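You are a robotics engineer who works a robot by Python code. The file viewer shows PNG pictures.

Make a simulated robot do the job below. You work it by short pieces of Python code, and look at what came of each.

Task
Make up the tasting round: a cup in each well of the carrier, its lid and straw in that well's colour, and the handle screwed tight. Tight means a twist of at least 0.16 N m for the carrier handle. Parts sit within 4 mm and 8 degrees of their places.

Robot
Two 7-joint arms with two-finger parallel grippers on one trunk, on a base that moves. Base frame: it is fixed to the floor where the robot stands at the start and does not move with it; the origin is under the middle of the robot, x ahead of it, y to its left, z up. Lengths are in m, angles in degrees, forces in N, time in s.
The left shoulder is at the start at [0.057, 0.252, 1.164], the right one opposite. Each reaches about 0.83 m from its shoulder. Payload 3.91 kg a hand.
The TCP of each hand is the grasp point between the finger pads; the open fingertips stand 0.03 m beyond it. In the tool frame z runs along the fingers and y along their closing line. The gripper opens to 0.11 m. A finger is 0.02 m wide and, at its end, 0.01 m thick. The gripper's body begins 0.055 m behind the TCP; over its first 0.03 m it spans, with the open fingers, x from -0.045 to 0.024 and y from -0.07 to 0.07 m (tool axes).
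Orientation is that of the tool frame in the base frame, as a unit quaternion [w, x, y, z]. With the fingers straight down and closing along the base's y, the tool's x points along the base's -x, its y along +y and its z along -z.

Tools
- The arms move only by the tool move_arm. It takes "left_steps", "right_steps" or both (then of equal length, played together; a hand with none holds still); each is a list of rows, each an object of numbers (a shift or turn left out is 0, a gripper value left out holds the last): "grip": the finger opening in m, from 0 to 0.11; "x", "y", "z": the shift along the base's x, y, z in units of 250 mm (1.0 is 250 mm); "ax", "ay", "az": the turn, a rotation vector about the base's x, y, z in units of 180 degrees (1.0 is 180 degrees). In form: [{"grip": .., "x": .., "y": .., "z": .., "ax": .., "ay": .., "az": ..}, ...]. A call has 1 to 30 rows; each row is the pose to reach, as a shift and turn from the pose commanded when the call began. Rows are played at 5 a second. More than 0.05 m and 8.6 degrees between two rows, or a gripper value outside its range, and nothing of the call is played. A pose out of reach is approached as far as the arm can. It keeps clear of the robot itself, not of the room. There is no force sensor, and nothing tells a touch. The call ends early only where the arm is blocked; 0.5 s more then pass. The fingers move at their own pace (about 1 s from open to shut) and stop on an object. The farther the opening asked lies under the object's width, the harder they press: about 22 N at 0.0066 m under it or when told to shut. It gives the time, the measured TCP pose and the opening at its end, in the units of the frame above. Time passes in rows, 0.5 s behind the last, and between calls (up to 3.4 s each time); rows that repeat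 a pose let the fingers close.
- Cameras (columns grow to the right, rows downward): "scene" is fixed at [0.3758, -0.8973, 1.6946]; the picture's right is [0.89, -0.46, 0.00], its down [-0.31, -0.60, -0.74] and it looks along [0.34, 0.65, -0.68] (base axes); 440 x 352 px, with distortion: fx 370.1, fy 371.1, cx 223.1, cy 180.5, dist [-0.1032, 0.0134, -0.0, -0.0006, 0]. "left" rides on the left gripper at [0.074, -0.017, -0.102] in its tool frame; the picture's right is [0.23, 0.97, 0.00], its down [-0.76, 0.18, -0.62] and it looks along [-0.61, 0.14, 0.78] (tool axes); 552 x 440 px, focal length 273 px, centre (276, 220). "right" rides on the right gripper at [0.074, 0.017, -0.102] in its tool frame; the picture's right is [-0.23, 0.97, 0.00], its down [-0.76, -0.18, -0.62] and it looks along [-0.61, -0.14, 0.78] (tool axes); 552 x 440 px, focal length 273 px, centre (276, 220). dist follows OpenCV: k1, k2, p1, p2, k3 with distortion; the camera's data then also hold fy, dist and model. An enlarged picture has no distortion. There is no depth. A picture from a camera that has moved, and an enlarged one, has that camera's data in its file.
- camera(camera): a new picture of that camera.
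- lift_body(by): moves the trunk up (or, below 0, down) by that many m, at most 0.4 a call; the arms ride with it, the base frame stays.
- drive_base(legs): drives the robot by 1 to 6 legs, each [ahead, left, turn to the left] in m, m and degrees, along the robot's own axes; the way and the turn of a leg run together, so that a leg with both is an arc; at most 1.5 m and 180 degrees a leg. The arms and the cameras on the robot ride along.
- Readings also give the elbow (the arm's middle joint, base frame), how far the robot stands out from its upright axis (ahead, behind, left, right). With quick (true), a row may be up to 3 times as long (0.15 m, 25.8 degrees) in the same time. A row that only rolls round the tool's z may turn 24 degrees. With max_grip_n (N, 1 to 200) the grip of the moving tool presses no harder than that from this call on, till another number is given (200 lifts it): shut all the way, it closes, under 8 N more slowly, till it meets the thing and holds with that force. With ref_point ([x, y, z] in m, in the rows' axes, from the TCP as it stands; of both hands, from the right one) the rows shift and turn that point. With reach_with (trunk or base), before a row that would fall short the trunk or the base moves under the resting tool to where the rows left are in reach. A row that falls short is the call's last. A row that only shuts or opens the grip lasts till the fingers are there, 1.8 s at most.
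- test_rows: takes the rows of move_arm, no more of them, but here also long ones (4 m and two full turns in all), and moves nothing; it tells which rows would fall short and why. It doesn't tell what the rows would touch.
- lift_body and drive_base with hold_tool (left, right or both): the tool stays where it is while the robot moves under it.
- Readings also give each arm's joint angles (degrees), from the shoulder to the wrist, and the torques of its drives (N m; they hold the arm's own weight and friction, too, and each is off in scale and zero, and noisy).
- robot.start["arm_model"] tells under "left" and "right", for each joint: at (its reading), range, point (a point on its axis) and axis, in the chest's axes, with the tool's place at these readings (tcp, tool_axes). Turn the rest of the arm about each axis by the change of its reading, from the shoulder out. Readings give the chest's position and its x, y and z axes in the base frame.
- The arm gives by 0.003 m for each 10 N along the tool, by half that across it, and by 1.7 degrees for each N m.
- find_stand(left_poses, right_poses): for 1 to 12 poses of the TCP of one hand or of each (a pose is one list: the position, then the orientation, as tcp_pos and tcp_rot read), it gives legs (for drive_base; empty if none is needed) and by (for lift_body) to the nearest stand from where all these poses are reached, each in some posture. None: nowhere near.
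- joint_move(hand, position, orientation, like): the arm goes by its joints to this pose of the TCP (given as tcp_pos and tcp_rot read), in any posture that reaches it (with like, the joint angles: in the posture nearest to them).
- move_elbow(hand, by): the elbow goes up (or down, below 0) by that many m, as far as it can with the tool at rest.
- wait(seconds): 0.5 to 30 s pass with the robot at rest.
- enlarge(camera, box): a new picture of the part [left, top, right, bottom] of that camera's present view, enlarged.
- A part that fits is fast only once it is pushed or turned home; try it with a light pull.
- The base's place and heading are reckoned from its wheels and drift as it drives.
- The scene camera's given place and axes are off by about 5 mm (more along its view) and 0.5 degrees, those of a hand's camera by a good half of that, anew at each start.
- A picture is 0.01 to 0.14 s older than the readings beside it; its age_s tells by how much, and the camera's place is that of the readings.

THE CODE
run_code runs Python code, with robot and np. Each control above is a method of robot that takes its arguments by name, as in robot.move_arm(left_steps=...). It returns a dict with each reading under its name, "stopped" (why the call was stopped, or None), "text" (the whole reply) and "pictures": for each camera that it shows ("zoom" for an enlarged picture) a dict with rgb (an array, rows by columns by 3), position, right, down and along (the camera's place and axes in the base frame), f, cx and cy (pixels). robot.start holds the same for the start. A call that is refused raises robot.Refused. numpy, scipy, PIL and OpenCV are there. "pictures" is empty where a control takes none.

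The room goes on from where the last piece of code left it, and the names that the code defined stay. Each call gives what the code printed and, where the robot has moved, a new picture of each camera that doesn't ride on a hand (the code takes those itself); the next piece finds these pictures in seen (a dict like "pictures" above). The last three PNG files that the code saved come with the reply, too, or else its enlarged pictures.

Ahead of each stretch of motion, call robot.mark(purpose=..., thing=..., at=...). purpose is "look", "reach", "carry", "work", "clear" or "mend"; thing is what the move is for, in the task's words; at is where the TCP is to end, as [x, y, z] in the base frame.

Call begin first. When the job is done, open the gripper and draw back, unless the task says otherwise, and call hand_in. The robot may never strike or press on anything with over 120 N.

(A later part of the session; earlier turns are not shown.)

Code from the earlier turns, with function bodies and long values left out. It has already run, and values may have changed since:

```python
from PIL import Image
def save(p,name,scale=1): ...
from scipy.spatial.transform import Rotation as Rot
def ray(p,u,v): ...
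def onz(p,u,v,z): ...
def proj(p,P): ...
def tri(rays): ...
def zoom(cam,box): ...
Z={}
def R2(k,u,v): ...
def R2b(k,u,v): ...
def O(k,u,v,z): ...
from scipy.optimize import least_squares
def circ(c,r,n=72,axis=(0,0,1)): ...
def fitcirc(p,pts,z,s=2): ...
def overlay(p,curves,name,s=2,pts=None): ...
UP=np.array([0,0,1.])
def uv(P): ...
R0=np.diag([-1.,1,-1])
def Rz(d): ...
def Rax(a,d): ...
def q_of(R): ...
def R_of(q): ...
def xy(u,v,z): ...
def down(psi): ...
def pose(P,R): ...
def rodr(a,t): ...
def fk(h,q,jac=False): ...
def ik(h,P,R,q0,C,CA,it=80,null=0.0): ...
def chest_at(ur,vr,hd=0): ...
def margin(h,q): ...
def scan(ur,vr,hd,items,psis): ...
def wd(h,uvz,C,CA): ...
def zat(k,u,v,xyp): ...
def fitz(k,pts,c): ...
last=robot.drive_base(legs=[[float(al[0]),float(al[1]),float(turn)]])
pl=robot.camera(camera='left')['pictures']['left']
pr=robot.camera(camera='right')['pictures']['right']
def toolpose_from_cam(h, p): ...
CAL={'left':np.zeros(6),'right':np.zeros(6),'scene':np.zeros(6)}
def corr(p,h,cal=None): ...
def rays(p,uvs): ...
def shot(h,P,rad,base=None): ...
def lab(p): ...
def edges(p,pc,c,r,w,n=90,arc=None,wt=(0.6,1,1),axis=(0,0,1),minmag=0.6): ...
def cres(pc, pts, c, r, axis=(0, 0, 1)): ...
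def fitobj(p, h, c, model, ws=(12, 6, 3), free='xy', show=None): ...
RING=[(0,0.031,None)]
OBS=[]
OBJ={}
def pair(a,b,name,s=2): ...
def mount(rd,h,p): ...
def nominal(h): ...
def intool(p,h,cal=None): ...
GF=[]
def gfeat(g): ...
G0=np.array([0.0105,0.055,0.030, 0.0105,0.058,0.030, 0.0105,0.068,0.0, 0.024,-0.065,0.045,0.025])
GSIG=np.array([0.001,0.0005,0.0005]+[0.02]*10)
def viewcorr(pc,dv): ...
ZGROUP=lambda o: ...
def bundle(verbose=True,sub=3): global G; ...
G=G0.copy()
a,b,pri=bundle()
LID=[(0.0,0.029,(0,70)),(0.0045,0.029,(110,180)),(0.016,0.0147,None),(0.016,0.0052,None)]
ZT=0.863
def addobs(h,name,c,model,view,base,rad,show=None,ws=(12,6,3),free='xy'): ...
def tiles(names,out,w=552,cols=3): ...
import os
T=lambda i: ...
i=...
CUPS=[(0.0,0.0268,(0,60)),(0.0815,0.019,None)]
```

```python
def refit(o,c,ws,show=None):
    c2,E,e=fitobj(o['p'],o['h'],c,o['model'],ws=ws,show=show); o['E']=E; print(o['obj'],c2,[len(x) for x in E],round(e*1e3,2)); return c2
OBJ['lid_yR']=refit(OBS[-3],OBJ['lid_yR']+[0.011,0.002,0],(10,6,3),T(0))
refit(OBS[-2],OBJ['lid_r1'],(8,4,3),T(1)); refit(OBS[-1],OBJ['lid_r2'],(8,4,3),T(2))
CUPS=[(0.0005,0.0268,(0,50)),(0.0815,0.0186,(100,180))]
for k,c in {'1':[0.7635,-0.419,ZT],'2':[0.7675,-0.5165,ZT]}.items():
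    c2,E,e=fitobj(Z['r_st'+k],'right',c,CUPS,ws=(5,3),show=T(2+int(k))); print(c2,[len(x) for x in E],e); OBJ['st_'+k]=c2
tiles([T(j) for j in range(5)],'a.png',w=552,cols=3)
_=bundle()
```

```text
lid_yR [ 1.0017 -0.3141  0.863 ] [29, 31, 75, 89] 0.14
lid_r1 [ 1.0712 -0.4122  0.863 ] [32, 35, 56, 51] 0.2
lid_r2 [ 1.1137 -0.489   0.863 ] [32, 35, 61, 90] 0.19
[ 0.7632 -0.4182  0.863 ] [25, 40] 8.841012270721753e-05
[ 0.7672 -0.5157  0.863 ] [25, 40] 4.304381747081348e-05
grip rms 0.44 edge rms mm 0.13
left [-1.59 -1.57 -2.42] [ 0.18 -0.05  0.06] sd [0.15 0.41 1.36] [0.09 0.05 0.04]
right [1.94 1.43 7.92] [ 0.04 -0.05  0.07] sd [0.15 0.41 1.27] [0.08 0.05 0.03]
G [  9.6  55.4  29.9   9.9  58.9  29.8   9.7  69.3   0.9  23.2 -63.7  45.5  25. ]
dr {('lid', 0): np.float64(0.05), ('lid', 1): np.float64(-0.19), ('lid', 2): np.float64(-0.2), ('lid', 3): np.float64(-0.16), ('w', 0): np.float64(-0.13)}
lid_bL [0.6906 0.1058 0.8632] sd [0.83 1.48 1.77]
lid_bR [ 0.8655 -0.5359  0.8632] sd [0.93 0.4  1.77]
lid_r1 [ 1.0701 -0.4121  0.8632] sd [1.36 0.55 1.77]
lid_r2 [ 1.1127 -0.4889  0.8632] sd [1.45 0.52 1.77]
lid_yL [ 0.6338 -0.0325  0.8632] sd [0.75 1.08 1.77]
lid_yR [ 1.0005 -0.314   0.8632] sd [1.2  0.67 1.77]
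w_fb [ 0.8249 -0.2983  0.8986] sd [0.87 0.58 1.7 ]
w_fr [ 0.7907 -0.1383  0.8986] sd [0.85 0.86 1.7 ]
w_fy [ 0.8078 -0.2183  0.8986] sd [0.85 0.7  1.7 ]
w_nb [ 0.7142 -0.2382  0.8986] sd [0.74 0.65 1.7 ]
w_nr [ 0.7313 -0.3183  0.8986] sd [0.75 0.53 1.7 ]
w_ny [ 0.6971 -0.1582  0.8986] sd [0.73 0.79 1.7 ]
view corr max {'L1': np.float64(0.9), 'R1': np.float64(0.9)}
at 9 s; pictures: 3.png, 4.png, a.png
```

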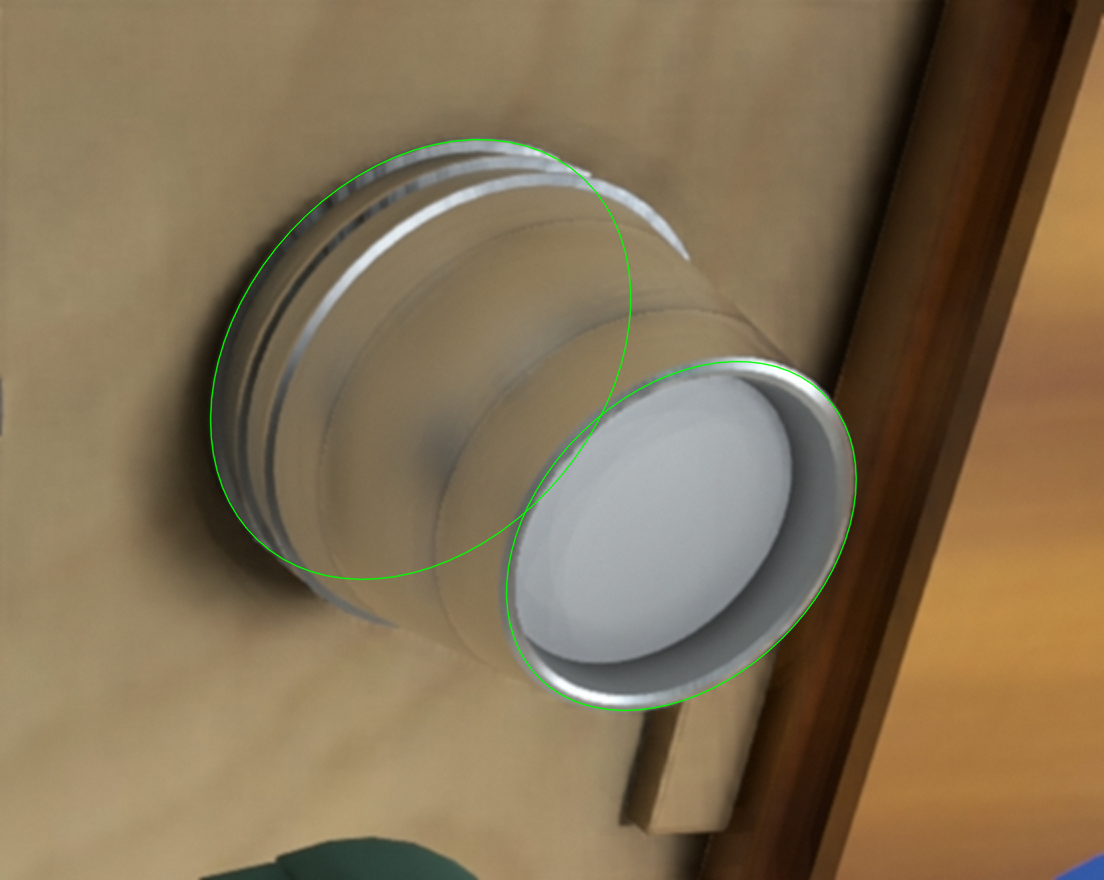

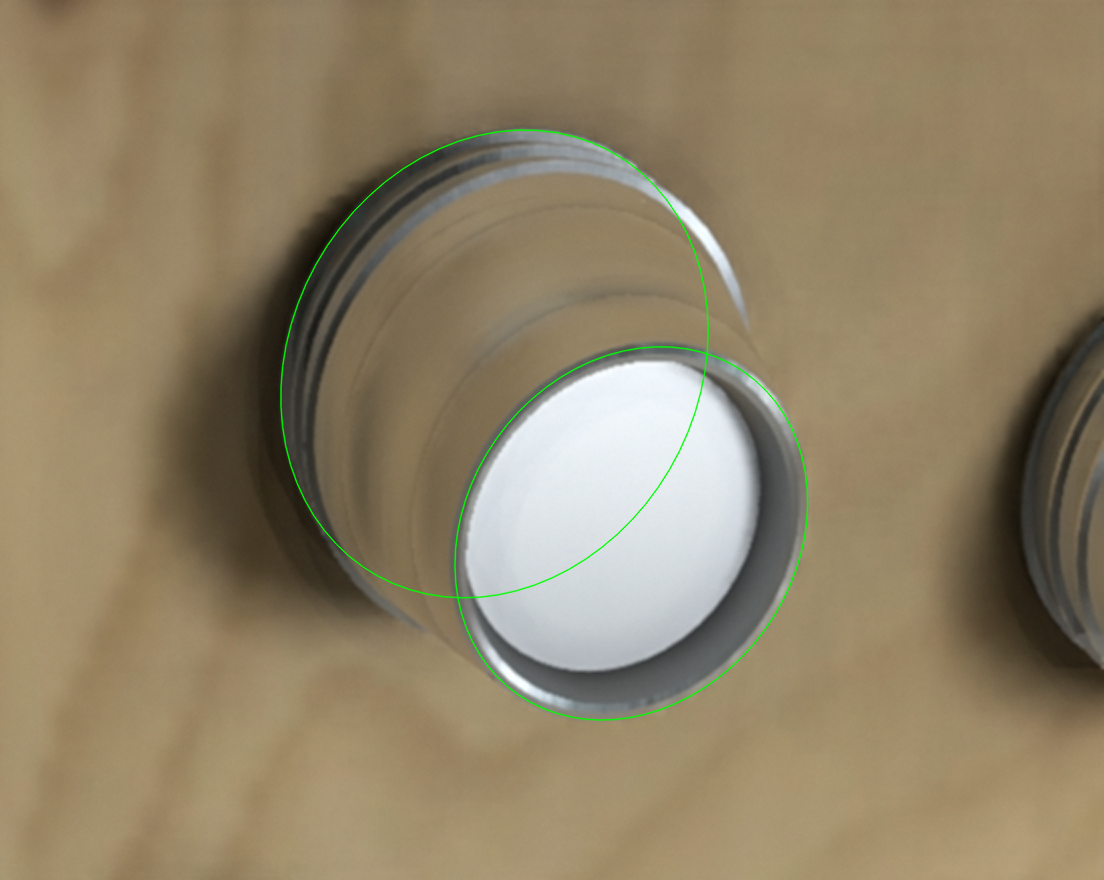

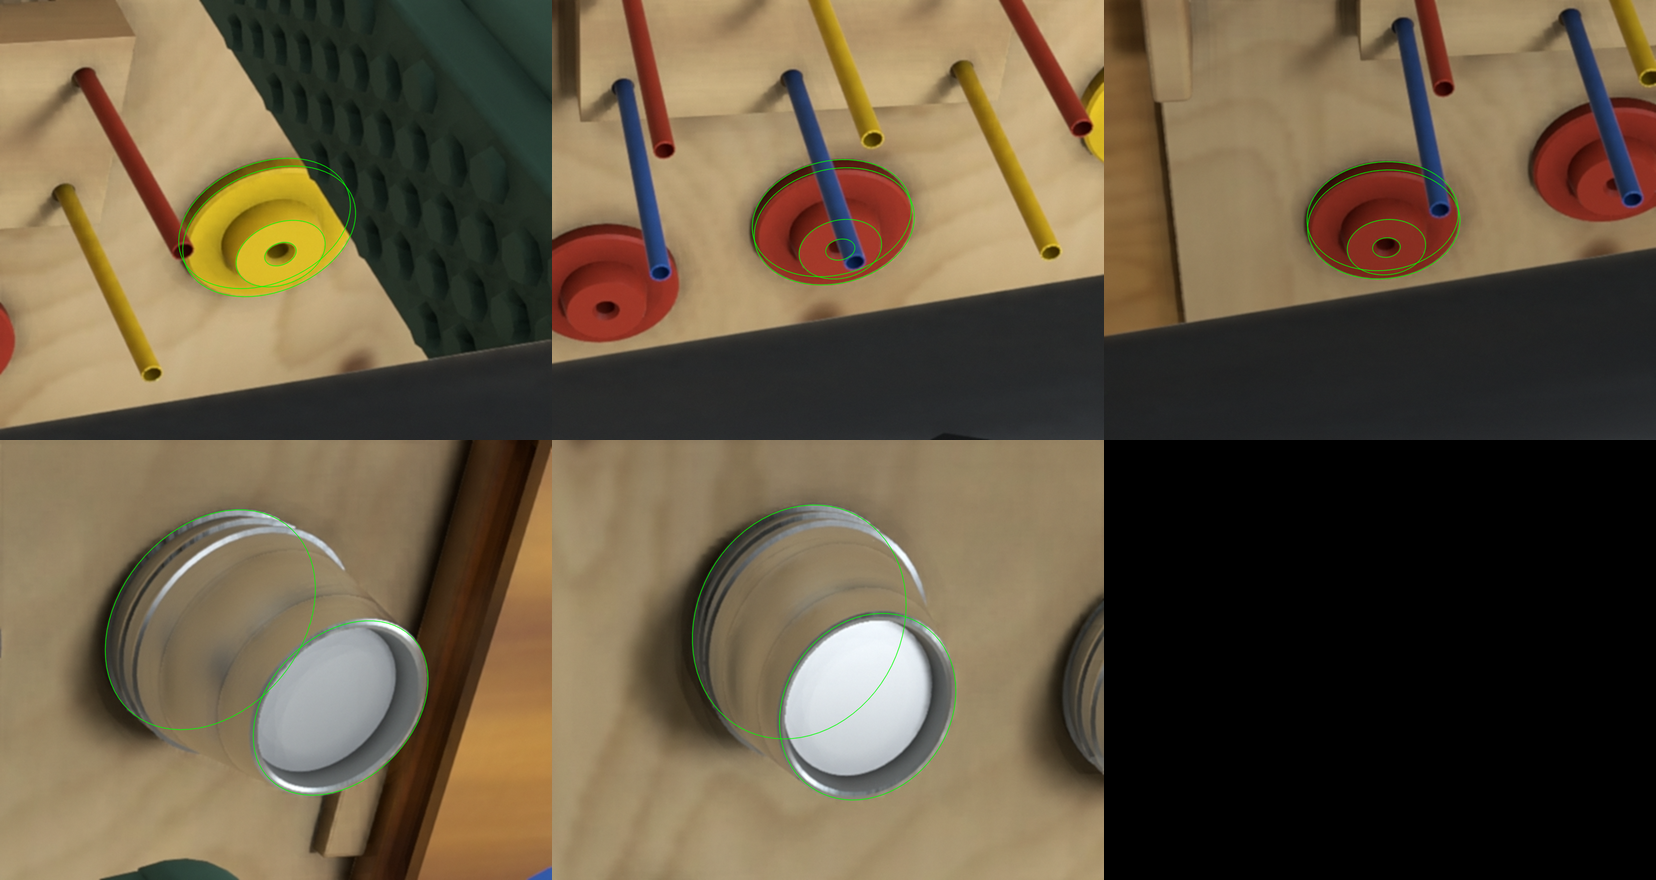

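```python
from scipy.spatial.transform import Slerp
T=lambda i:f'/tmp/t/{i}.bmp'
HD=21.4; A1=Rz(HD)@np.array([1.,0,0]); A2=Rz(HD)@np.array([0,1.,0]); RB=np.array([0.3705,-0.4325,0])
def dn(yaw): return Rz(yaw)@R0
CMD={h:[np.array(last[h+'_tcp_pos']),R_of(last[h+'_tcp_rot'])] for h in('left','right')}
CMD['left'][1]=dn(21.43); CMD['right'][1]=dn(21.43)
def ang(Ra,Rb): return np.degrees(Rot.from_matrix(Rb@Ra.T).magnitude())
def traj(start,wps,smooth=0.5,wmax=41.):
    """wps: dicts P,R,v,grip(set at the segment's start),hold. Returns rows [(P,R,grip)]"""
    dt=0.01; P,R=start; Ps=[P];Qs=[Rot.from_matrix(R).as_quat()];ev=[]
    for w in wps:
        P2=np.array(w.get('P',P),float); R2=w.get('R',R)
        Tn=max(np.linalg.norm(P2-P)/w.get('v',0.22),ang(R,R2)/w.get('w',wmax),w.get('t',0),dt); n=int(np.ceil(Tn/dt)); s=np.arange(1,n+1)/n
        if 'grip' in w: ev.append((len(Ps)*dt+smooth/2,w['grip']))
        Ps+=list(P+np.outer(s,P2-P)); Qs+=list(Slerp([0,1],Rot.from_matrix([R,R2]))(s).as_quat()); P,R=P2,R2
    Ps=np.array(Ps);Qs=np.array(Qs)
    for i in range(1,len(Qs)):
        if Qs[i]@Qs[i-1]<0: Qs[i]*=-1
    k=max(int(smooth/dt),1); X=np.hstack([Ps,Qs]); X=np.vstack([np.repeat(X[:1],k-1,0),X,np.repeat(X[-1:],k-1,0)])
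    X=np.stack([np.convolve(X[:,j],np.ones(k)/k,'valid') for j in range(7)],1)
    Tt=(len(X)-1)*dt; n=max(int(np.ceil(Tt/0.2-0.15)),1); ts=np.arange(1,n+1)/n*Tt; rows=[]
    for t in ts:
        x=X[min(int(round(t/dt)),len(X)-1)]; rows.append([x[:3],Rot.from_quat(x[3:]).as_matrix(),None])
    rows[-1][0],rows[-1][1]=P,R
    for t,g in ev: rows[min(int(np.searchsorted(ts,t)),n-1)][2]=g
    return rows
def torows(h,rows,start=None):
    P0,R0_=start or CMD[h]; out=[]
    for P,R,g in rows:
        d=(P-P0)/0.25; a=Rot.from_matrix(R@R0_.T).as_rotvec()/np.pi
        r=dict(x=d[0],y=d[1],z=d[2],ax=a[0],ay=a[1],az=a[2]); r={k:round(float(v),6) for k,v in r.items()}
        if g is not None: r['grip']=float(g)
        out.append(r)
    return out
def pad(L,R,delayL=0,delayR=0):
    if L is not None and delayL: L=[[*CMD['left'],None]]*delayL+L
    if R is not None and delayR: R=[[*CMD['right'],None]]*delayR+R
    if L is not None and R is not None:
        n=max(len(L),len(R)); L=L+[[L[-1][0],L[-1][1],None]]*(n-len(L)); R=R+[[R[-1][0],R[-1][1],None]]*(n-len(R))
    return L,R
def test(L=None,R=None,**kw):
    L,R=pad(L,R,**kw); a={}
    if L: a['left_steps']=torows('left',L[:30])
    if R: a['right_steps']=torows('right',R[:30])
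    r=robot.test_rows(**a); print(len(L or R),'rows;',r['text'][:600]); return r
LOG=[]
def go(L=None,R=None,delayL=0,delayR=0,quiet=False,**kw):
    global last
    L,R=pad(L,R,delayL,delayR); n=len(L or R); assert n<=30,n
    a={}
    if L: a['left_steps']=torows('left',L)
    if R: a['right_steps']=torows('right',R)
    last=robot.move_arm(**a,**kw)
    for h,rows in(('left',L),('right',R)):
        if rows:
            if last['stopped']: CMD[h]=[np.array(last[h+'_tcp_pos']),R_of(last[h+'_tcp_rot'])]
            else: CMD[h]=[rows[-1][0].copy(),rows[-1][1].copy()]
            e=np.array(last[h+'_tcp_pos'])-rows[-1][0]; er=np.degrees(Rot.from_matrix(R_of(last[h+'_tcp_rot'])@rows[-1][1].T).as_rotvec())
            LOG.append((h,rows[-1][0],e,er,last))
            if not quiet: print(h[0],'t=%.1f'%last['clock'],'n',n,last[h+'_tcp_pos'],'err mm',(e*1e3).round(1),'deg',er.round(1),'w',last[h+'_width'],'q',np.round(last[h+'_joint angles']).astype(int),'chest z',last['chest position'][2])
    if last['stopped']: print('STOPPED',last['stopped']); raise RuntimeError('stopped')
    return last
def grip(h,g,**kw):
    rows=[[*CMD[h],g]]; return go(**{h[0].upper():rows},**kw)
def mark(purpose,thing,at): robot.mark(purpose=purpose,thing=thing,at=[round(float(x),4) for x in at])
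def cam(h): return robot.camera(camera=h)['pictures'][h]
ZT=0.8632; HC=0.0605
H=RB+0.40*A1+1.08*UP
RRd=dn(HD); RLd=dn(HD+90); RRh=Rax(A1,90)@RRd; RLh=Rax(A1,-90)@RLd
PRh=H-(HC/2+0.004)*A2; PLh=H+(HC/2+0.008)*A2; PLpre=PLh+0.05*A2
def stackP(k,n): return np.r_[OBJ['st_'+k][:2],ZT+HC+0.0105*(n-1)+0.004]
g=stackP('1',3)
Rr=traj(CMD['right'],[dict(P=g+[0,0,0.075],R=RRd,grip=0.064)])
Lr=traj(CMD['left'],[dict(P=PLpre,R=RLh,grip=0.072)])
print(PLpre,PRh,g); _=test(Lr,Rr)
```

```text
[ 0.7107 -0.2044  1.08  ] [ 0.7554 -0.3184  1.08  ] [ 0.7632 -0.4182  0.9487]
17 rows; every row is in reach
at 9 s; pictures: scene
```

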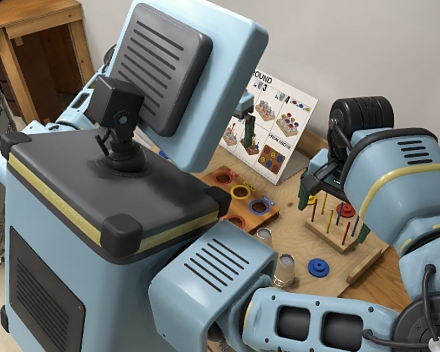

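```python
mark('reach','cup',g)
go(Lr,Rr)
pr=cam('right'); pl=cam('left')
c=addobs('right','st_1',OBJ['st_1'],CUPS,'R2',pr,0.05,T(0),ws=(10,5,3))
addobs('right','w_nr',OBJ['w_nr'],RING,'R2',pr,0.04,T(1))
addobs('right','lid_bR',OBJ['lid_bR'],LID,'R2',pr,0.036,T(2))
tiles([T(j) for j in range(3)],'c.png')
save(pl,'a.png',2); save(pr,'b.png',2)
```

```text
l t=12.8 n 17 [0.7102, -0.203, 1.0791] err mm [-0.5  1.4 -0.9] deg [ 0.   0.2 -0. ] w 0.0721 q [ 76  59 -62 124 -28  32 -78] chest z 1.174
r t=12.8 n 17 [0.7628, -0.4188, 1.0225] err mm [-0.4 -0.6 -1.2] deg [ 0.   0.  -0.1] w 0.0635 q [-32 146  62 127 -71  68 -98] chest z 1.174
right st_1 [ 0.7614 -0.4188  0.863 ] [25, 30] 0.15
right w_nr [ 0.731  -0.3196  0.8986] [81] 0.34
right lid_bR [ 0.8639 -0.536   0.8632] [35, 31, 83, 83] 0.16
at 13 s; pictures: scene, c.png, a.png, b.png
```

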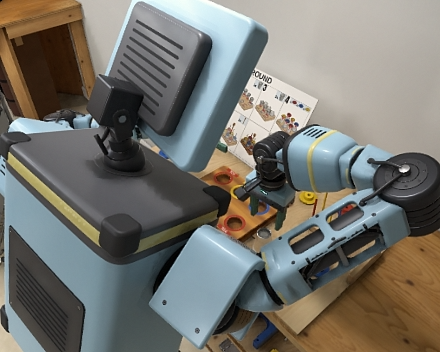

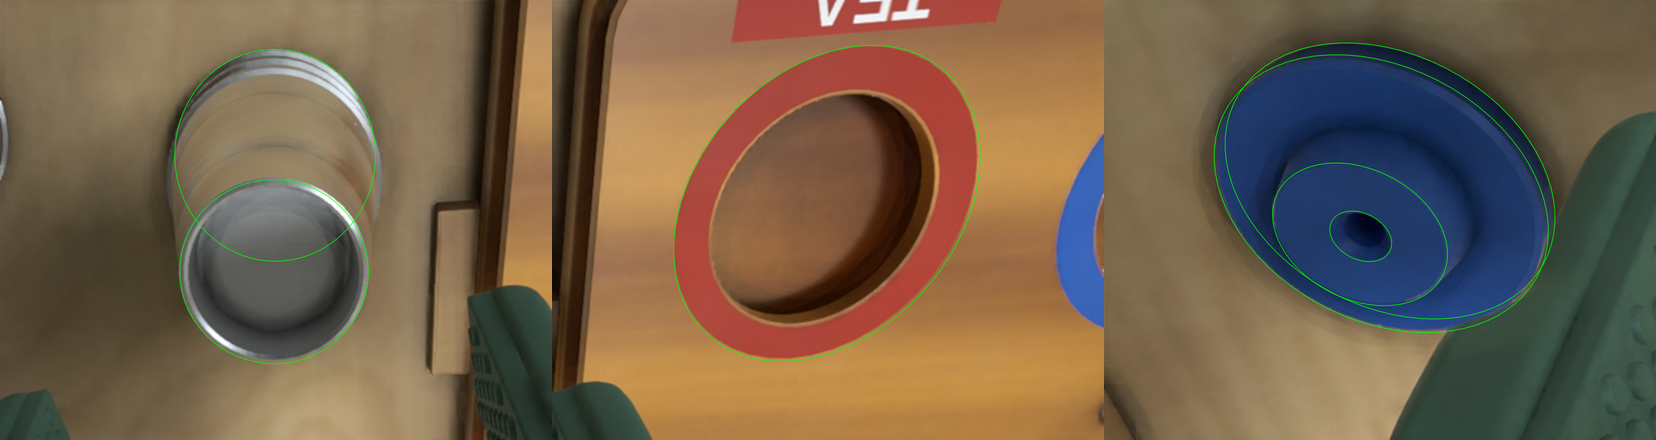

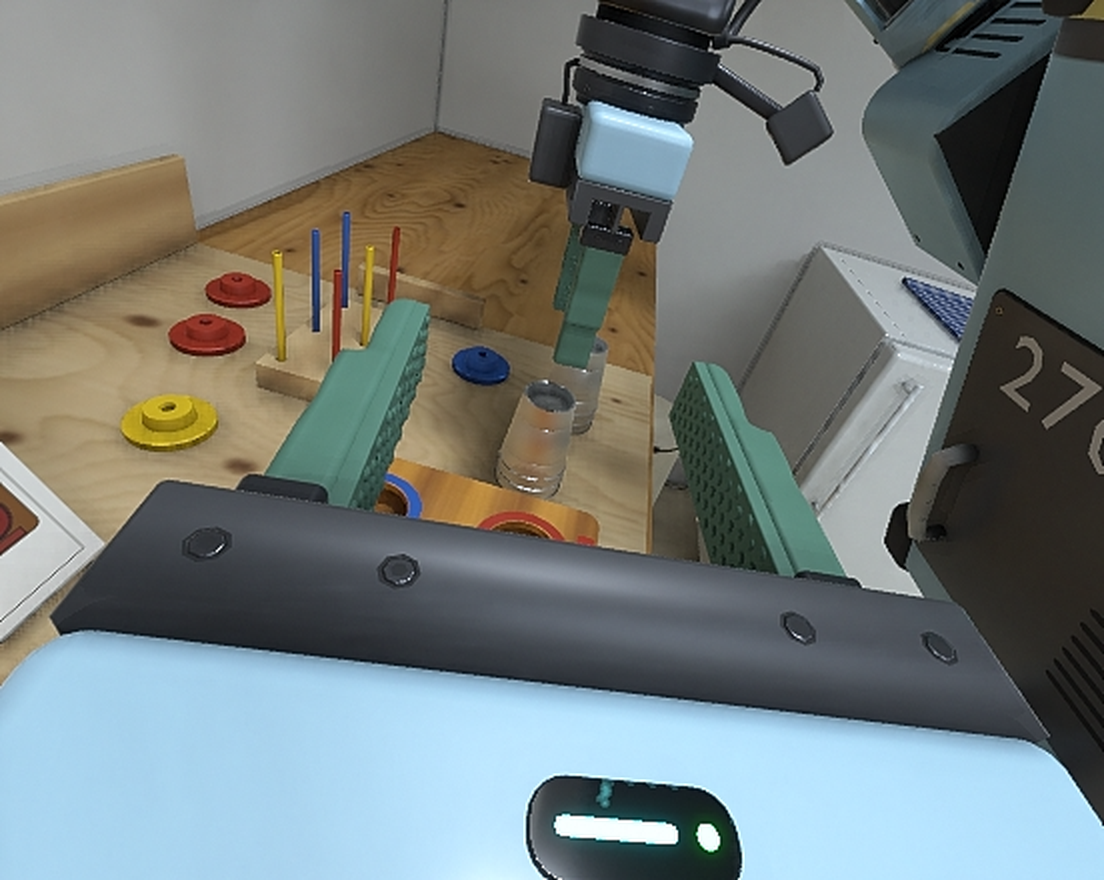

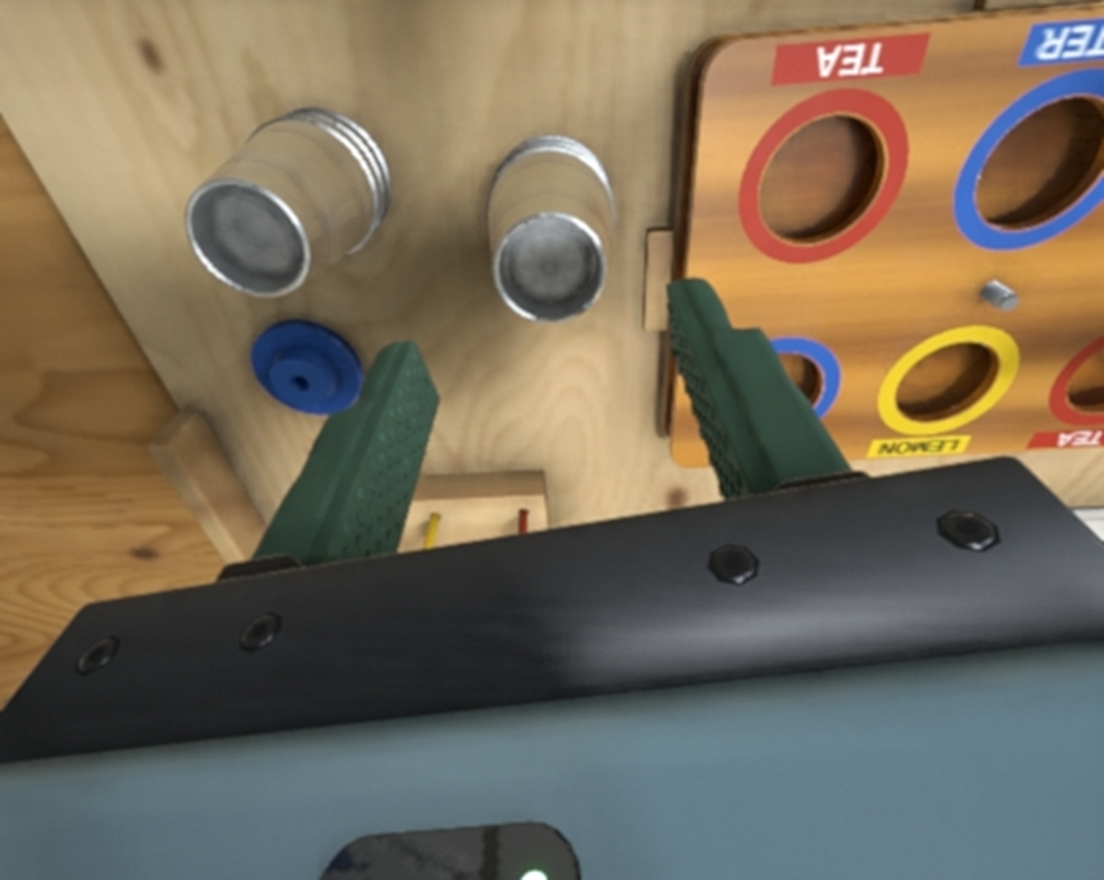

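```python
for i,k in enumerate(['yR','r1','r2','bR']): addobs('left','lid_'+k,OBJ['lid_'+k],LID,'L2',pl,0.036,T(i))
addobs('right','w_nb',OBJ['w_nb'],RING,'R2',pr,0.04,T(4)); addobs('right','w_fy',OBJ['w_fy'],RING,'R2',pr,0.04,T(5))
addobs('right','st_2',OBJ['st_2'],CUPS,'R2',pr,0.05,T(6),ws=(10,5,3))
Z['L2_str']=zoom('left',[120,98,220,198]); Z['L2_st']=zoom('left',[235,165,335,255])
tiles([T(j) for j in range(7)],'a.png',w=400,cols=4)
_=bundle()
```

```text
left lid_yR [ 1.0039 -0.3141  0.8632] [35, 28, 85, 90] 0.08
left lid_r1 [ 1.0744 -0.4128  0.8632] [19, 16, 78, 90] 0.07
left lid_r2 [ 1.1176 -0.4903  0.8632] [13, 15, 83, 90] 0.08
left lid_bR [ 0.8678 -0.5366  0.8632] [30, 20, 75, 90] 0.1
right w_nb [ 0.7136 -0.2402  0.8986] [62] 0.15
right w_fy [ 0.8068 -0.2208  0.8986] [90] 0.3
right st_2 [ 0.7655 -0.5158  0.863 ] [25, 21] 0.15
grip rms 0.5 edge rms mm 0.136
left [-1.7  -1.43 -2.61] [0.09 0.01 0.01] sd [0.13 0.28 0.57] [0.05 0.04 0.03]
right [1.94 1.55 7.69] [-0.07 -0.04  0.08] sd [0.13 0.28 0.54] [0.05 0.04 0.03]
G [  9.6  55.3  29.3   9.8  58.7  29.1   9.7  69.2   0.3  23.2 -64.1  45.5  25. ]
dr {('lid', 0): np.float64(0.23), ('lid', 1): np.float64(-0.05), ('lid', 2): np.float64(-0.15), ('lid', 3): np.float64(-0.12), ('st', 0): np.float64(-0.05), ('st', 1): np.float64(0.39), ('w', 0): np.float64(-0.03)}
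lid_bL [0.6907 0.1075 0.8623] sd [0.53 0.83 0.5 ]
lid_bR [ 0.8665 -0.5361  0.8623] sd [0.39 0.3  0.5 ]
lid_r1 [ 1.072  -0.4118  0.8623] sd [0.6  0.32 0.5 ]
lid_r2 [ 1.1148 -0.4888  0.8623] sd [0.66 0.36 0.5 ]
lid_yL [ 0.6338 -0.0314  0.8623] sd [0.49 0.59 0.5 ]
lid_yR [ 1.0021 -0.3135  0.8623] sd [0.5  0.32 0.5 ]
st_1 [ 0.7629 -0.4179  0.8613] sd [0.86 0.28 2.23]
st_2 [ 0.767  -0.5157  0.8612] sd [0.77 0.86 1.99]
w_fb [ 0.8258 -0.2979  0.8978] sd [0.41 0.27 0.6 ]
w_fr [ 0.7914 -0.1375  0.8978] sd [0.44 0.45 0.6 ]
w_fy [ 0.8086 -0.2177  0.8978] sd [0.41 0.34 0.6 ]
w_nb [ 0.7147 -0.2378  0.8978] sd [0.37 0.32 0.6 ]
w_nr [ 0.7319 -0.318   0.8978] sd [0.36 0.25 0.6 ]
w_ny [ 0.6974 -0.1575  0.8978] sd [0.4  0.43 0.6 ]
view corr max {'L1': np.float64(1.2), 'L2': np.float64(1.7), 'R1': np.float64(1.8), 'R2': np.float64(2.4)}
at 13 s; pictures: a.png
```

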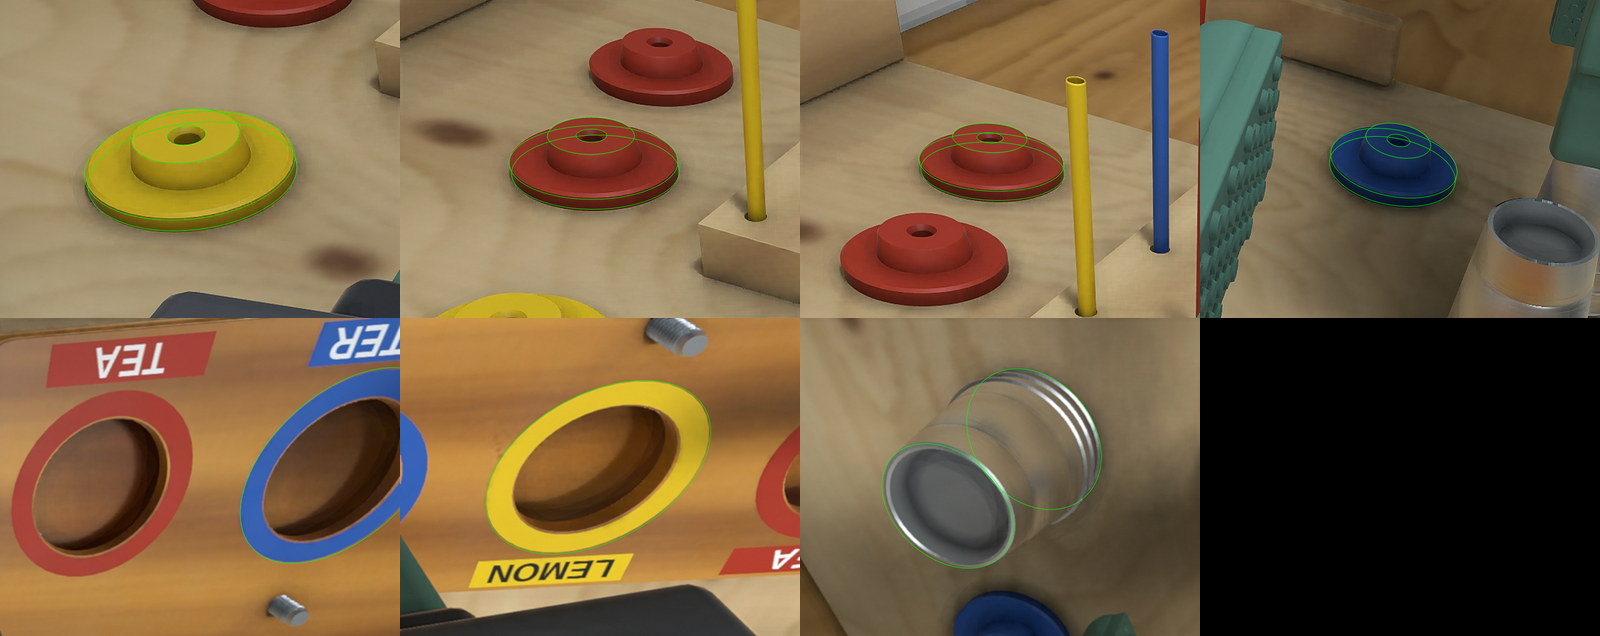

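```python
ZT=0.8623
g=stackP('1',3)
Rd=traj(CMD['right'],[dict(P=g+[0,0,0.03],v=0.15),dict(P=g,v=0.08)],smooth=0.4)
def swing(g): return traj([g,RRd],[dict(P=g+[0,0,0.02],v=0.07),dict(P=g+[0,0,0.068],v=0.14),dict(P=PRh,R=RRh)])
Rs=swing(g); print(len(Rd),len(Rs))
_=test(R=Rd+Rs)
C=np.array(last['chest position']);CA=np.array(last['chest axes']).T
q=np.array(last['right_joint angles'])
for P,R,_ in (Rd+Rs)[::2]:
    q,e=ik('right',P,R,q,C,CA); print(np.round(q),round(e,4),C+CA@fk('right',q,True)[3][3])
```

```text
6 17
23 rows; right hand would fall short: row 21, 22, 23 (row 21: joint 1, 7 at its end (1 is at the shoulder); short by 0.004 m and 5.0 degrees; another posture of the arm reaches the last pose; with reach_with the robot looks for a place from which the rows are in reach)
[-32. 147.  61. 127. -72.  67. -97.] 0.0 [ 0.8061 -0.7037  1.3166]
[-38. 147.  60. 128. -79.  66. -94.] 0.0003 [ 0.8201 -0.6961  1.2888]
[-43. 147.  60. 127. -84.  65. -92.] 0.0003 [ 0.8289 -0.6926  1.2659]
[-43. 147.  60. 127. -84.  65. -92.] 0.0003 [ 0.8291 -0.6925  1.2655]
[-40. 146.  62. 128. -80.  68. -93.] 0.0 [ 0.8232 -0.6993  1.2795]
[-38. 143.  67. 128. -74.  68. -97.] 0.0 [ 0.8148 -0.721   1.2892]
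[ -41.  135.   70.  128.  -73.   59. -102.] 0.0 [ 0.8121 -0.7583  1.2651]
[ -47.  129.   74.  129.  -70.   48. -110.] 0.0 [ 0.8081 -0.788   1.2338]
[ -56.  125.   79.  128.  -63.   36. -120.] 0.0 [ 0.8043 -0.8069  1.1992]
[ -66.  123.   84.  127.  -48.   25. -141.] 0.0002 [ 0.8023 -0.8136  1.1632]
[ -66.  124.   88.  126.  -15.   19. -172.] 0.0802 [ 0.8053 -0.8084  1.1651]
[ -66.  124.   97.  128.  -13.   18. -172.] 0.1753 [ 0.806  -0.8071  1.17  ]
at 13 s; pictures: scene
```

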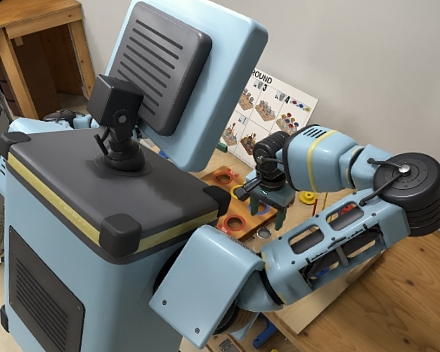

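```python
def showpath(h,q0,q1,n=9):
    for s in np.linspace(0,1,n):
        q=q0+(q1-q0)*s; P,R,J,pts=fk(h,q,True); P=C+CA@P; R=CA@R
        print(round(s,2),'tcp',P.round(3),'z axis',R[:,2].round(2),'tip',(P+0.03*R[:,2]).round(3),'cup end',(P+0.065*R[:,2]).round(3),'elbow',(C+CA@pts[3]).round(2))
q0=np.array(last['right_joint angles'])
qa,e=ik('right',CMD['right'][0],RRd,[115,38,-85,130,-88,100,-85],C,CA); print(qa.round(),e); showpath('right',q0,qa)
qb,e=ik('right',CMD['right'][0],RRd,[148,34,-118,127,-71,68,-98],C,CA); print(qb.round(),e); showpath('right',q0,qb)
ql=np.array([-38,143,67,128,-74,68,-97.])
qh,e=ik('right',PRh,RRh,[70,45,-55,128,-50,35,-150],C,CA); print(qh.round(),e); showpath('right',ql,qh)
qh2,e=ik('right',PRh,RRh,[50,45,-30,128,-60,40,-135],C,CA); print(qh2.round(),e); showpath('right',ql,qh2)
```

```text
[115.  38. -81. 127. -84.  97. -91.] 2.9424361561112703e-08
0.0 tcp [ 0.763 -0.42   1.023] z axis [-0. -0. -1.] tip [ 0.763 -0.42   0.993] cup end [ 0.763 -0.42   0.958] elbow [ 0.8  -0.71  1.32]
0.12 tcp [ 0.841 -0.525  1.061] z axis [ 0.13 -0.05 -0.99] tip [ 0.845 -0.526  1.031] cup end [ 0.85  -0.528  0.996] elbow [ 0.75 -0.8   1.34]
0.25 tcp [ 0.866 -0.617  1.077] z axis [ 0.15 -0.03 -0.99] tip [ 0.87  -0.618  1.047] cup end [ 0.875 -0.619  1.013] elbow [ 0.69 -0.88  1.32]
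0.38 tcp [ 0.861 -0.666  1.06 ] z axis [ 0.1   0.09 -0.99] tip [ 0.864 -0.663  1.03 ] cup end [ 0.868 -0.66   0.995] elbow [ 0.66 -0.93  1.26]
0.5 tcp [ 0.85  -0.656  1.027] z axis [ 0.02  0.24 -0.97] tip [ 0.851 -0.649  0.998] cup end [ 0.851 -0.641  0.964] elbow [ 0.66 -0.95  1.18]
0.62 tcp [ 0.837 -0.599  1.005] z axis [-0.08  0.35 -0.93] tip [ 0.835 -0.589  0.977] cup end [ 0.832 -0.577  0.944] elbow [ 0.69 -0.92  1.12]
0.75 tcp [ 0.816 -0.523  1.003] z axis [-0.17  0.34 -0.92] tip [ 0.811 -0.513  0.975] cup end [ 0.805 -0.501  0.943] elbow [ 0.75 -0.87  1.09]
0.88 tcp [ 0.787 -0.457  1.013] z axis [-0.17  0.21 -0.96] tip [ 0.782 -0.45   0.984] cup end [ 0.776 -0.443  0.951] elbow [ 0.81 -0.79  1.11]
1.0 tcp [ 0.763 -0.418  1.024] z axis [ 0.  0. -1.] tip [ 0.763 -0.418  0.994] cup end [ 0.763 -0.418  0.959] elbow [ 0.84 -0.71  1.17]
[ 148.   34. -118.  127.  -71.   68.  -98.] 4.3374965861412015e-08
0.0 tcp [ 0.763 -0.42   1.023] z axis [-0. -0. -1.] tip [ 0.763 -0.42   0.993] cup end [ 0.763 -0.42   0.958] elbow [ 0.8  -0.71  1.32]
0.12 tcp [ 0.846 -0.531  1.065] z axis [ 0.13 -0.01 -0.99] tip [ 0.849 -0.531  1.035] cup end [ 0.854 -0.531  1.001] elbow [ 0.74 -0.81  1.35]
0.25 tcp [ 0.868 -0.619  1.08 ] z axis [ 0.16  0.1  -0.98] tip [ 0.873 -0.616  1.05 ] cup end [ 0.878 -0.613  1.016] elbow [ 0.67 -0.89  1.32]
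0.38 tcp [ 0.863 -0.645  1.059] z axis [ 0.12  0.31 -0.94] tip [ 0.867 -0.636  1.031] cup end [ 0.871 -0.625  0.998] elbow [ 0.64 -0.94  1.25]
0.5 tcp [ 0.852 -0.601  1.034] z axis [ 0.02  0.51 -0.86] tip [ 0.852 -0.585  1.008] cup end [ 0.853 -0.567  0.978] elbow [ 0.66 -0.94  1.17]
0.62 tcp [ 0.828 -0.517  1.029] z axis [-0.14  0.6  -0.79] tip [ 0.823 -0.499  1.005] cup end [ 0.819 -0.477  0.978] elbow [ 0.72 -0.9   1.12]
0.75 tcp [ 0.786 -0.439  1.035] z axis [-0.26  0.52 -0.81] tip [ 0.778 -0.424  1.01 ] cup end [ 0.769 -0.405  0.982] elbow [ 0.78 -0.84  1.14]
0.88 tcp [ 0.752 -0.403  1.03 ] z axis [-0.23  0.3  -0.92] tip [ 0.745 -0.394  1.002] cup end [ 0.737 -0.384  0.97 ] elbow [ 0.82 -0.77  1.21]
1.0 tcp [ 0.763 -0.418  1.024] z axis [ 0.  0. -1.] tip [ 0.763 -0.418  0.994] cup end [ 0.763 -0.418  0.959] elbow [ 0.8  -0.71  1.32]
[  70.   48.  -54.  124.  -51.   30. -149.] 2.695602303593805e-07
0.0 tcp [ 0.756 -0.412  1.015] z axis [-0.04  0.07 -1.  ] tip [ 0.755 -0.409  0.985] cup end [ 0.754 -0.407  0.951] elbow [ 0.82 -0.72  1.29]
0.12 tcp [ 0.816 -0.475  1.032] z axis [ 0.    0.14 -0.99] tip [ 0.816 -0.471  1.002] cup end [ 0.816 -0.466  0.968] elbow [ 0.78 -0.8   1.31]
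0.25 tcp [ 0.849 -0.532  1.044] z axis [ 0.03  0.28 -0.96] tip [ 0.85  -0.523  1.015] cup end [ 0.851 -0.514  0.981] elbow [ 0.73 -0.86  1.3 ]
0.38 tcp [ 0.864 -0.567  1.043] z axis [ 0.05  0.47 -0.88] tip [ 0.865 -0.553  1.017] cup end [ 0.867 -0.536  0.986] elbow [ 0.69 -0.91  1.26]
0.5 tcp [ 0.867 -0.57   1.034] z axis [ 0.06  0.67 -0.74] tip [ 0.869 -0.55   1.012] cup end [ 0.871 -0.526  0.986] elbow [ 0.67 -0.94  1.2 ]
0.62 tcp [ 0.863 -0.538  1.027] z axis [ 0.03  0.84 -0.54] tip [ 0.864 -0.512  1.01 ] cup end [ 0.865 -0.483  0.991] elbow [ 0.67 -0.94  1.13]
0.75 tcp [ 0.848 -0.476  1.031] z axis [-0.05  0.95 -0.32] tip [ 0.846 -0.447  1.021] cup end [ 0.845 -0.414  1.01 ] elbow [ 0.69 -0.91  1.06]
0.88 tcp [ 0.814 -0.397  1.051] z axis [-0.18  0.97 -0.13] tip [ 0.809 -0.368  1.048] cup end [ 0.802 -0.334  1.043] elbow [ 0.73 -0.86  1.02]
1.0 tcp [ 0.755 -0.318  1.08 ] z axis [-0.36  0.93 -0.  ] tip [ 0.744 -0.291  1.08 ] cup end [ 0.732 -0.258  1.08 ] elbow [ 0.77 -0.79  1.01]
[  57.   39.  -38.  124.  -67.   42. -137.] 2.6032772396920464e-07
0.0 tcp [ 0.756 -0.412  1.015] z axis [-0.04  0.07 -1.  ] tip [ 0.755 -0.409  0.985] cup end [ 0.754 -0.407  0.951] elbow [ 0.82 -0.72  1.29]
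0.12 tcp [ 0.82  -0.476  1.033] z axis [ 0.02  0.14 -0.99] tip [ 0.82  -0.472  1.003] cup end [ 0.821 -0.467  0.969] elbow [ 0.78 -0.8   1.3 ]
0.25 tcp [ 0.855 -0.536  1.043] z axis [ 0.06  0.27 -0.96] tip [ 0.857 -0.528  1.014] cup end [ 0.86  -0.519  0.98 ] elbow [ 0.73 -0.87  1.28]
0.38 tcp [ 0.87  -0.576  1.038] z axis [ 0.09  0.43 -0.9 ] tip [ 0.873 -0.563  1.012] cup end [ 0.876 -0.547  0.98 ] elbow [ 0.69 -0.92  1.24]
0.5 tcp [ 0.872 -0.582  1.024] z axis [ 0.09  0.62 -0.78] tip [ 0.875 -0.564  1.   ] cup end [ 0.878 -0.542  0.973] elbow [ 0.66 -0.94  1.17]
0.62 tcp [ 0.866 -0.551  1.011] z axis [ 0.06  0.8  -0.6 ] tip [ 0.868 -0.527  0.992] cup end [ 0.87  -0.499  0.971] elbow [ 0.66 -0.94  1.1 ]
0.75 tcp [ 0.85  -0.487  1.012] z axis [-0.02  0.92 -0.39] tip [ 0.85  -0.459  1.001] cup end [ 0.849 -0.427  0.987] elbow [ 0.67 -0.9   1.03]
0.88 tcp [ 0.817 -0.403  1.037] z axis [-0.17  0.97 -0.17] tip [ 0.812 -0.374  1.031] cup end [ 0.806 -0.34   1.025] elbow [ 0.7  -0.84  0.98]
1.0 tcp [ 0.755 -0.318  1.08 ] z axis [-0.36  0.93 -0.  ] tip [ 0.744 -0.291  1.08 ] cup end [ 0.732 -0.258  1.08 ] elbow [ 0.74 -0.76  0.95]
at 13 s; pictures: none, as the robot has not moved
```

```python
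g=stackP('1',3)+[0,0,0.001]
Rd=traj(CMD['right'],[dict(P=g+[0,0,0.03],v=0.15),dict(P=g,v=0.08)],smooth=0.4)
go(R=Rd)
grip('right',0.0,max_grip_n=12)
p1=cam('right'); 
mark('carry','cup',PRh)
go(R=traj(CMD['right'],[dict(P=g+[0,0,0.02],v=0.07),dict(P=np.r_[g[:2],1.075],v=0.16)],smooth=0.4))
pr=cam('right'); pl=cam('left'); save(pr,'a.png',2); save(pl,'b.png',2)
```

```text
r t=14.3 n 6 [0.7616, -0.4195, 0.9497] err mm [-1.3 -1.6  0.9] deg [ 0.   0.  -0.1] w 0.0635 q [-43 146  62 128 -84  67 -92] chest z 1.1684
r t=15.8 n 1 [0.7617, -0.4194, 0.9498] err mm [-1.2 -1.5  1. ] deg [ 0.   0.  -0.1] w 0.0422 q [-43 146  62 128 -84  67 -92] chest z 1.1684
r t=17.6 n 7 [0.7632, -0.4194, 1.0743] err mm [ 0.3 -1.5 -0.7] deg [ 0.   0.  -0.1] w 0.0421 q [-32 143  72 125 -66  78 -99] chest z 1.174
at 18 s; pictures: scene, a.png, b.png
```

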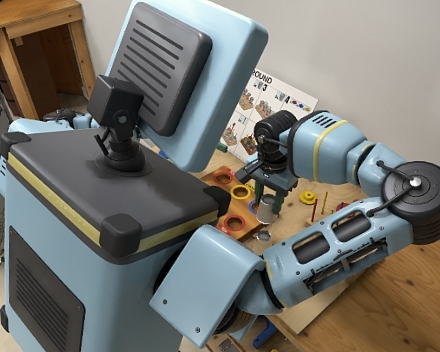

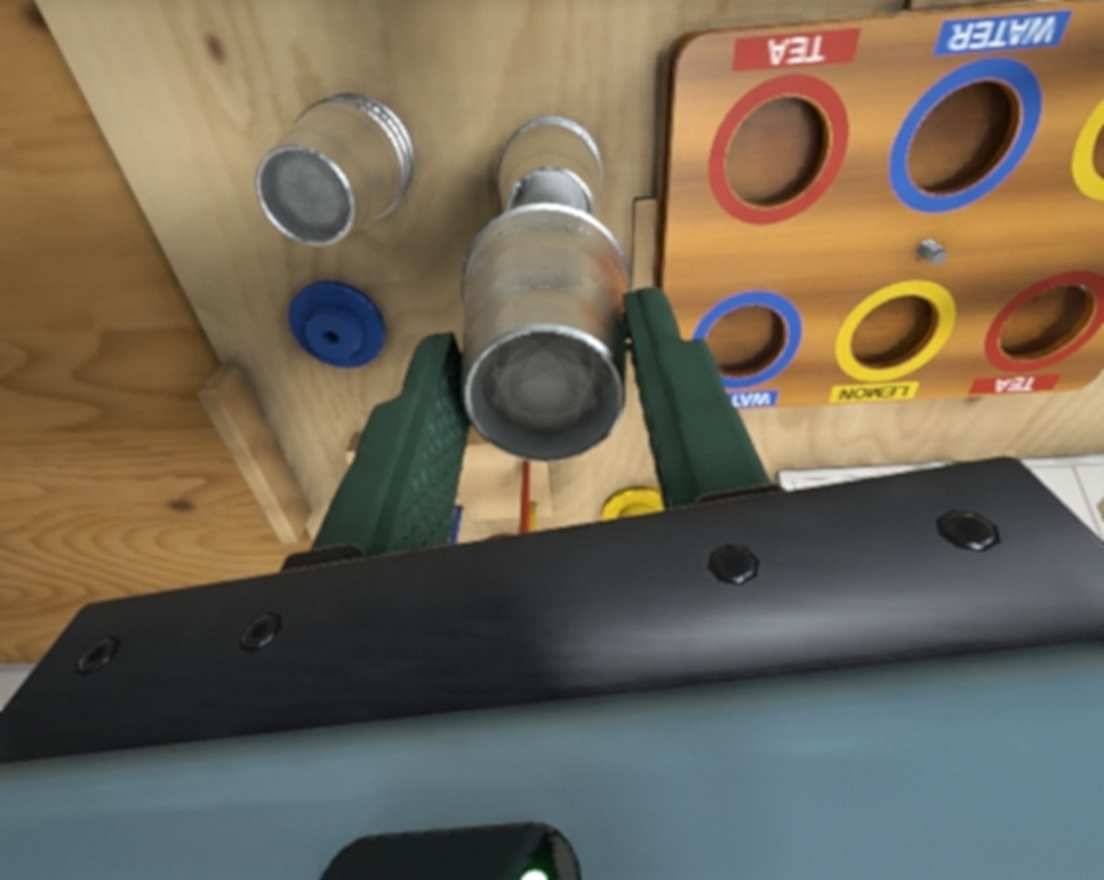

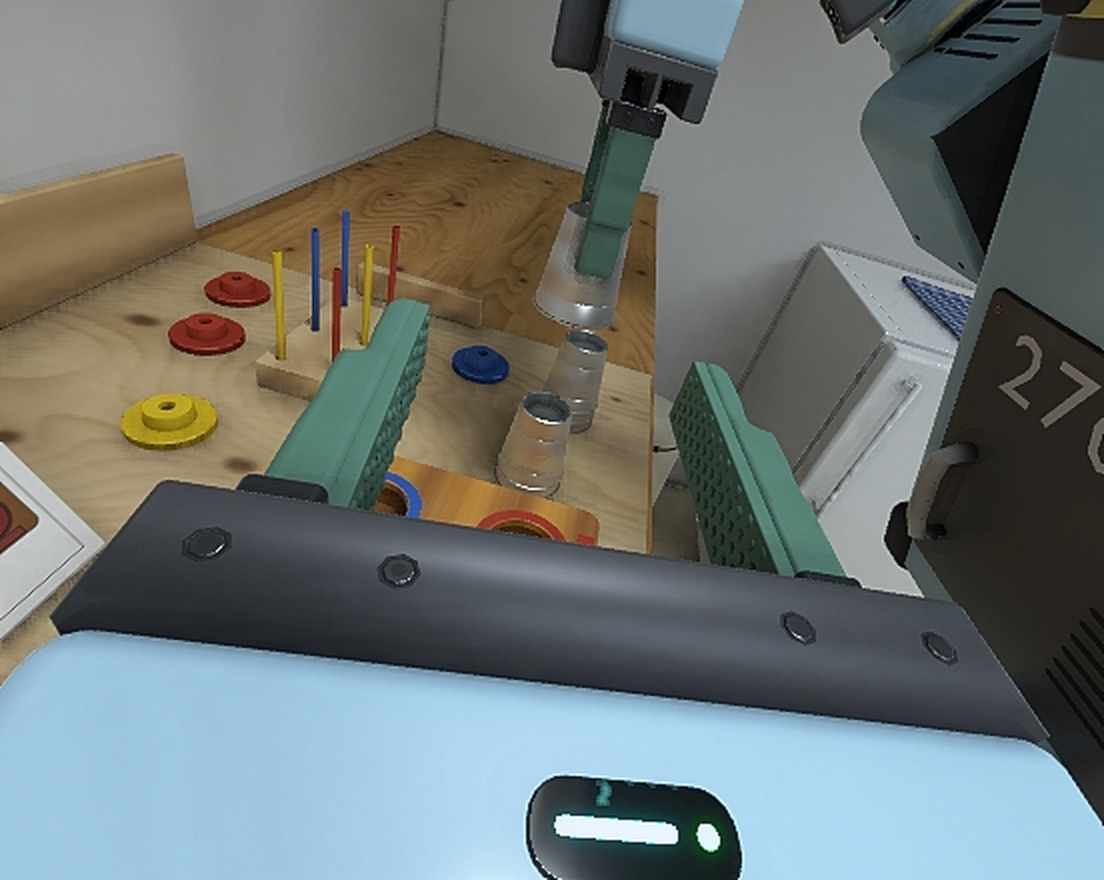

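```python
DEL=25
RRd=dn(HD-DEL); RRh=Rax(A1,90)@RRd; RLh=Rax(A1,-90)@dn(HD+90+DEL)
print('closing axes dot',RRh[:,1]@RLh[:,1])
C=np.array(last['chest position']);CA=np.array(last['chest axes']).T
q0=np.array(last['right_joint angles'])
qh,e=ik('right',PRh,RRh,[74,50,-58,124,-45,30,-130],C,CA); print(qh.round(),e); showpath('right',q0,qh)
mark('carry','cup',PRh)
last=robot.joint_move(hand='right',position=[float(x) for x in PRh],orientation=[float(x) for x in q_of(RRh)],like=[float(x) for x in qh])
print(last['text'])
CMD['right']=[PRh.copy(),RRh.copy()]
pr=cam('right'); pl=cam('left'); save(pr,'a.png',2); save(pl,'b.png',2)
```

```text
closing axes dot 3.5486092429675786e-16
[  74.   50.  -59.  124.  -45.   28. -129.] 2.600457522654928e-06
0.0 tcp [ 0.762 -0.419  1.076] z axis [-0. -0. -1.] tip [ 0.762 -0.419  1.046] cup end [ 0.762 -0.419  1.011] elbow [ 0.8  -0.72  1.32]
0.12 tcp [ 0.814 -0.479  1.086] z axis [ 0.01  0.09 -1.  ] tip [ 0.814 -0.477  1.056] cup end [ 0.814 -0.473  1.022] elbow [ 0.76 -0.8   1.33]
0.25 tcp [ 0.844 -0.533  1.09 ] z axis [ 0.01  0.27 -0.96] tip [ 0.845 -0.525  1.062] cup end [ 0.845 -0.516  1.028] elbow [ 0.72 -0.86  1.31]
0.38 tcp [ 0.859 -0.567  1.083] z axis [ 0.02  0.48 -0.88] tip [ 0.86  -0.552  1.057] cup end [ 0.86  -0.535  1.026] elbow [ 0.68 -0.91  1.27]
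0.5 tcp [ 0.864 -0.569  1.068] z axis [ 0.02  0.69 -0.72] tip [ 0.865 -0.548  1.046] cup end [ 0.866 -0.524  1.021] elbow [ 0.66 -0.94  1.2 ]
0.62 tcp [ 0.861 -0.537  1.054] z axis [-0.    0.86 -0.51] tip [ 0.861 -0.511  1.039] cup end [ 0.861 -0.481  1.021] elbow [ 0.67 -0.94  1.14]
0.75 tcp [ 0.847 -0.475  1.052] z axis [-0.08  0.95 -0.29] tip [ 0.845 -0.446  1.043] cup end [ 0.842 -0.413  1.033] elbow [ 0.69 -0.91  1.08]
0.88 tcp [ 0.814 -0.397  1.063] z axis [-0.2   0.97 -0.11] tip [ 0.808 -0.367  1.06 ] cup end [ 0.801 -0.333  1.056] elbow [ 0.73 -0.86  1.04]
1.0 tcp [ 0.755 -0.318  1.08 ] z axis [-0.36  0.93  0.  ] tip [ 0.744 -0.29   1.08 ] cup end [ 0.732 -0.258  1.08 ] elbow [ 0.78 -0.8   1.03]
Traceback (most recent call last):
  File "code31", line 9, in <module>
    last=robot.joint_move(hand='right',position=[float(x) for x in PRh],orientation=[float(x) for x in q_of(RRh)],like=[float(x) for x in qh])
Refused: it found no way there; nothing moved
at 18 s; pictures: scene
```

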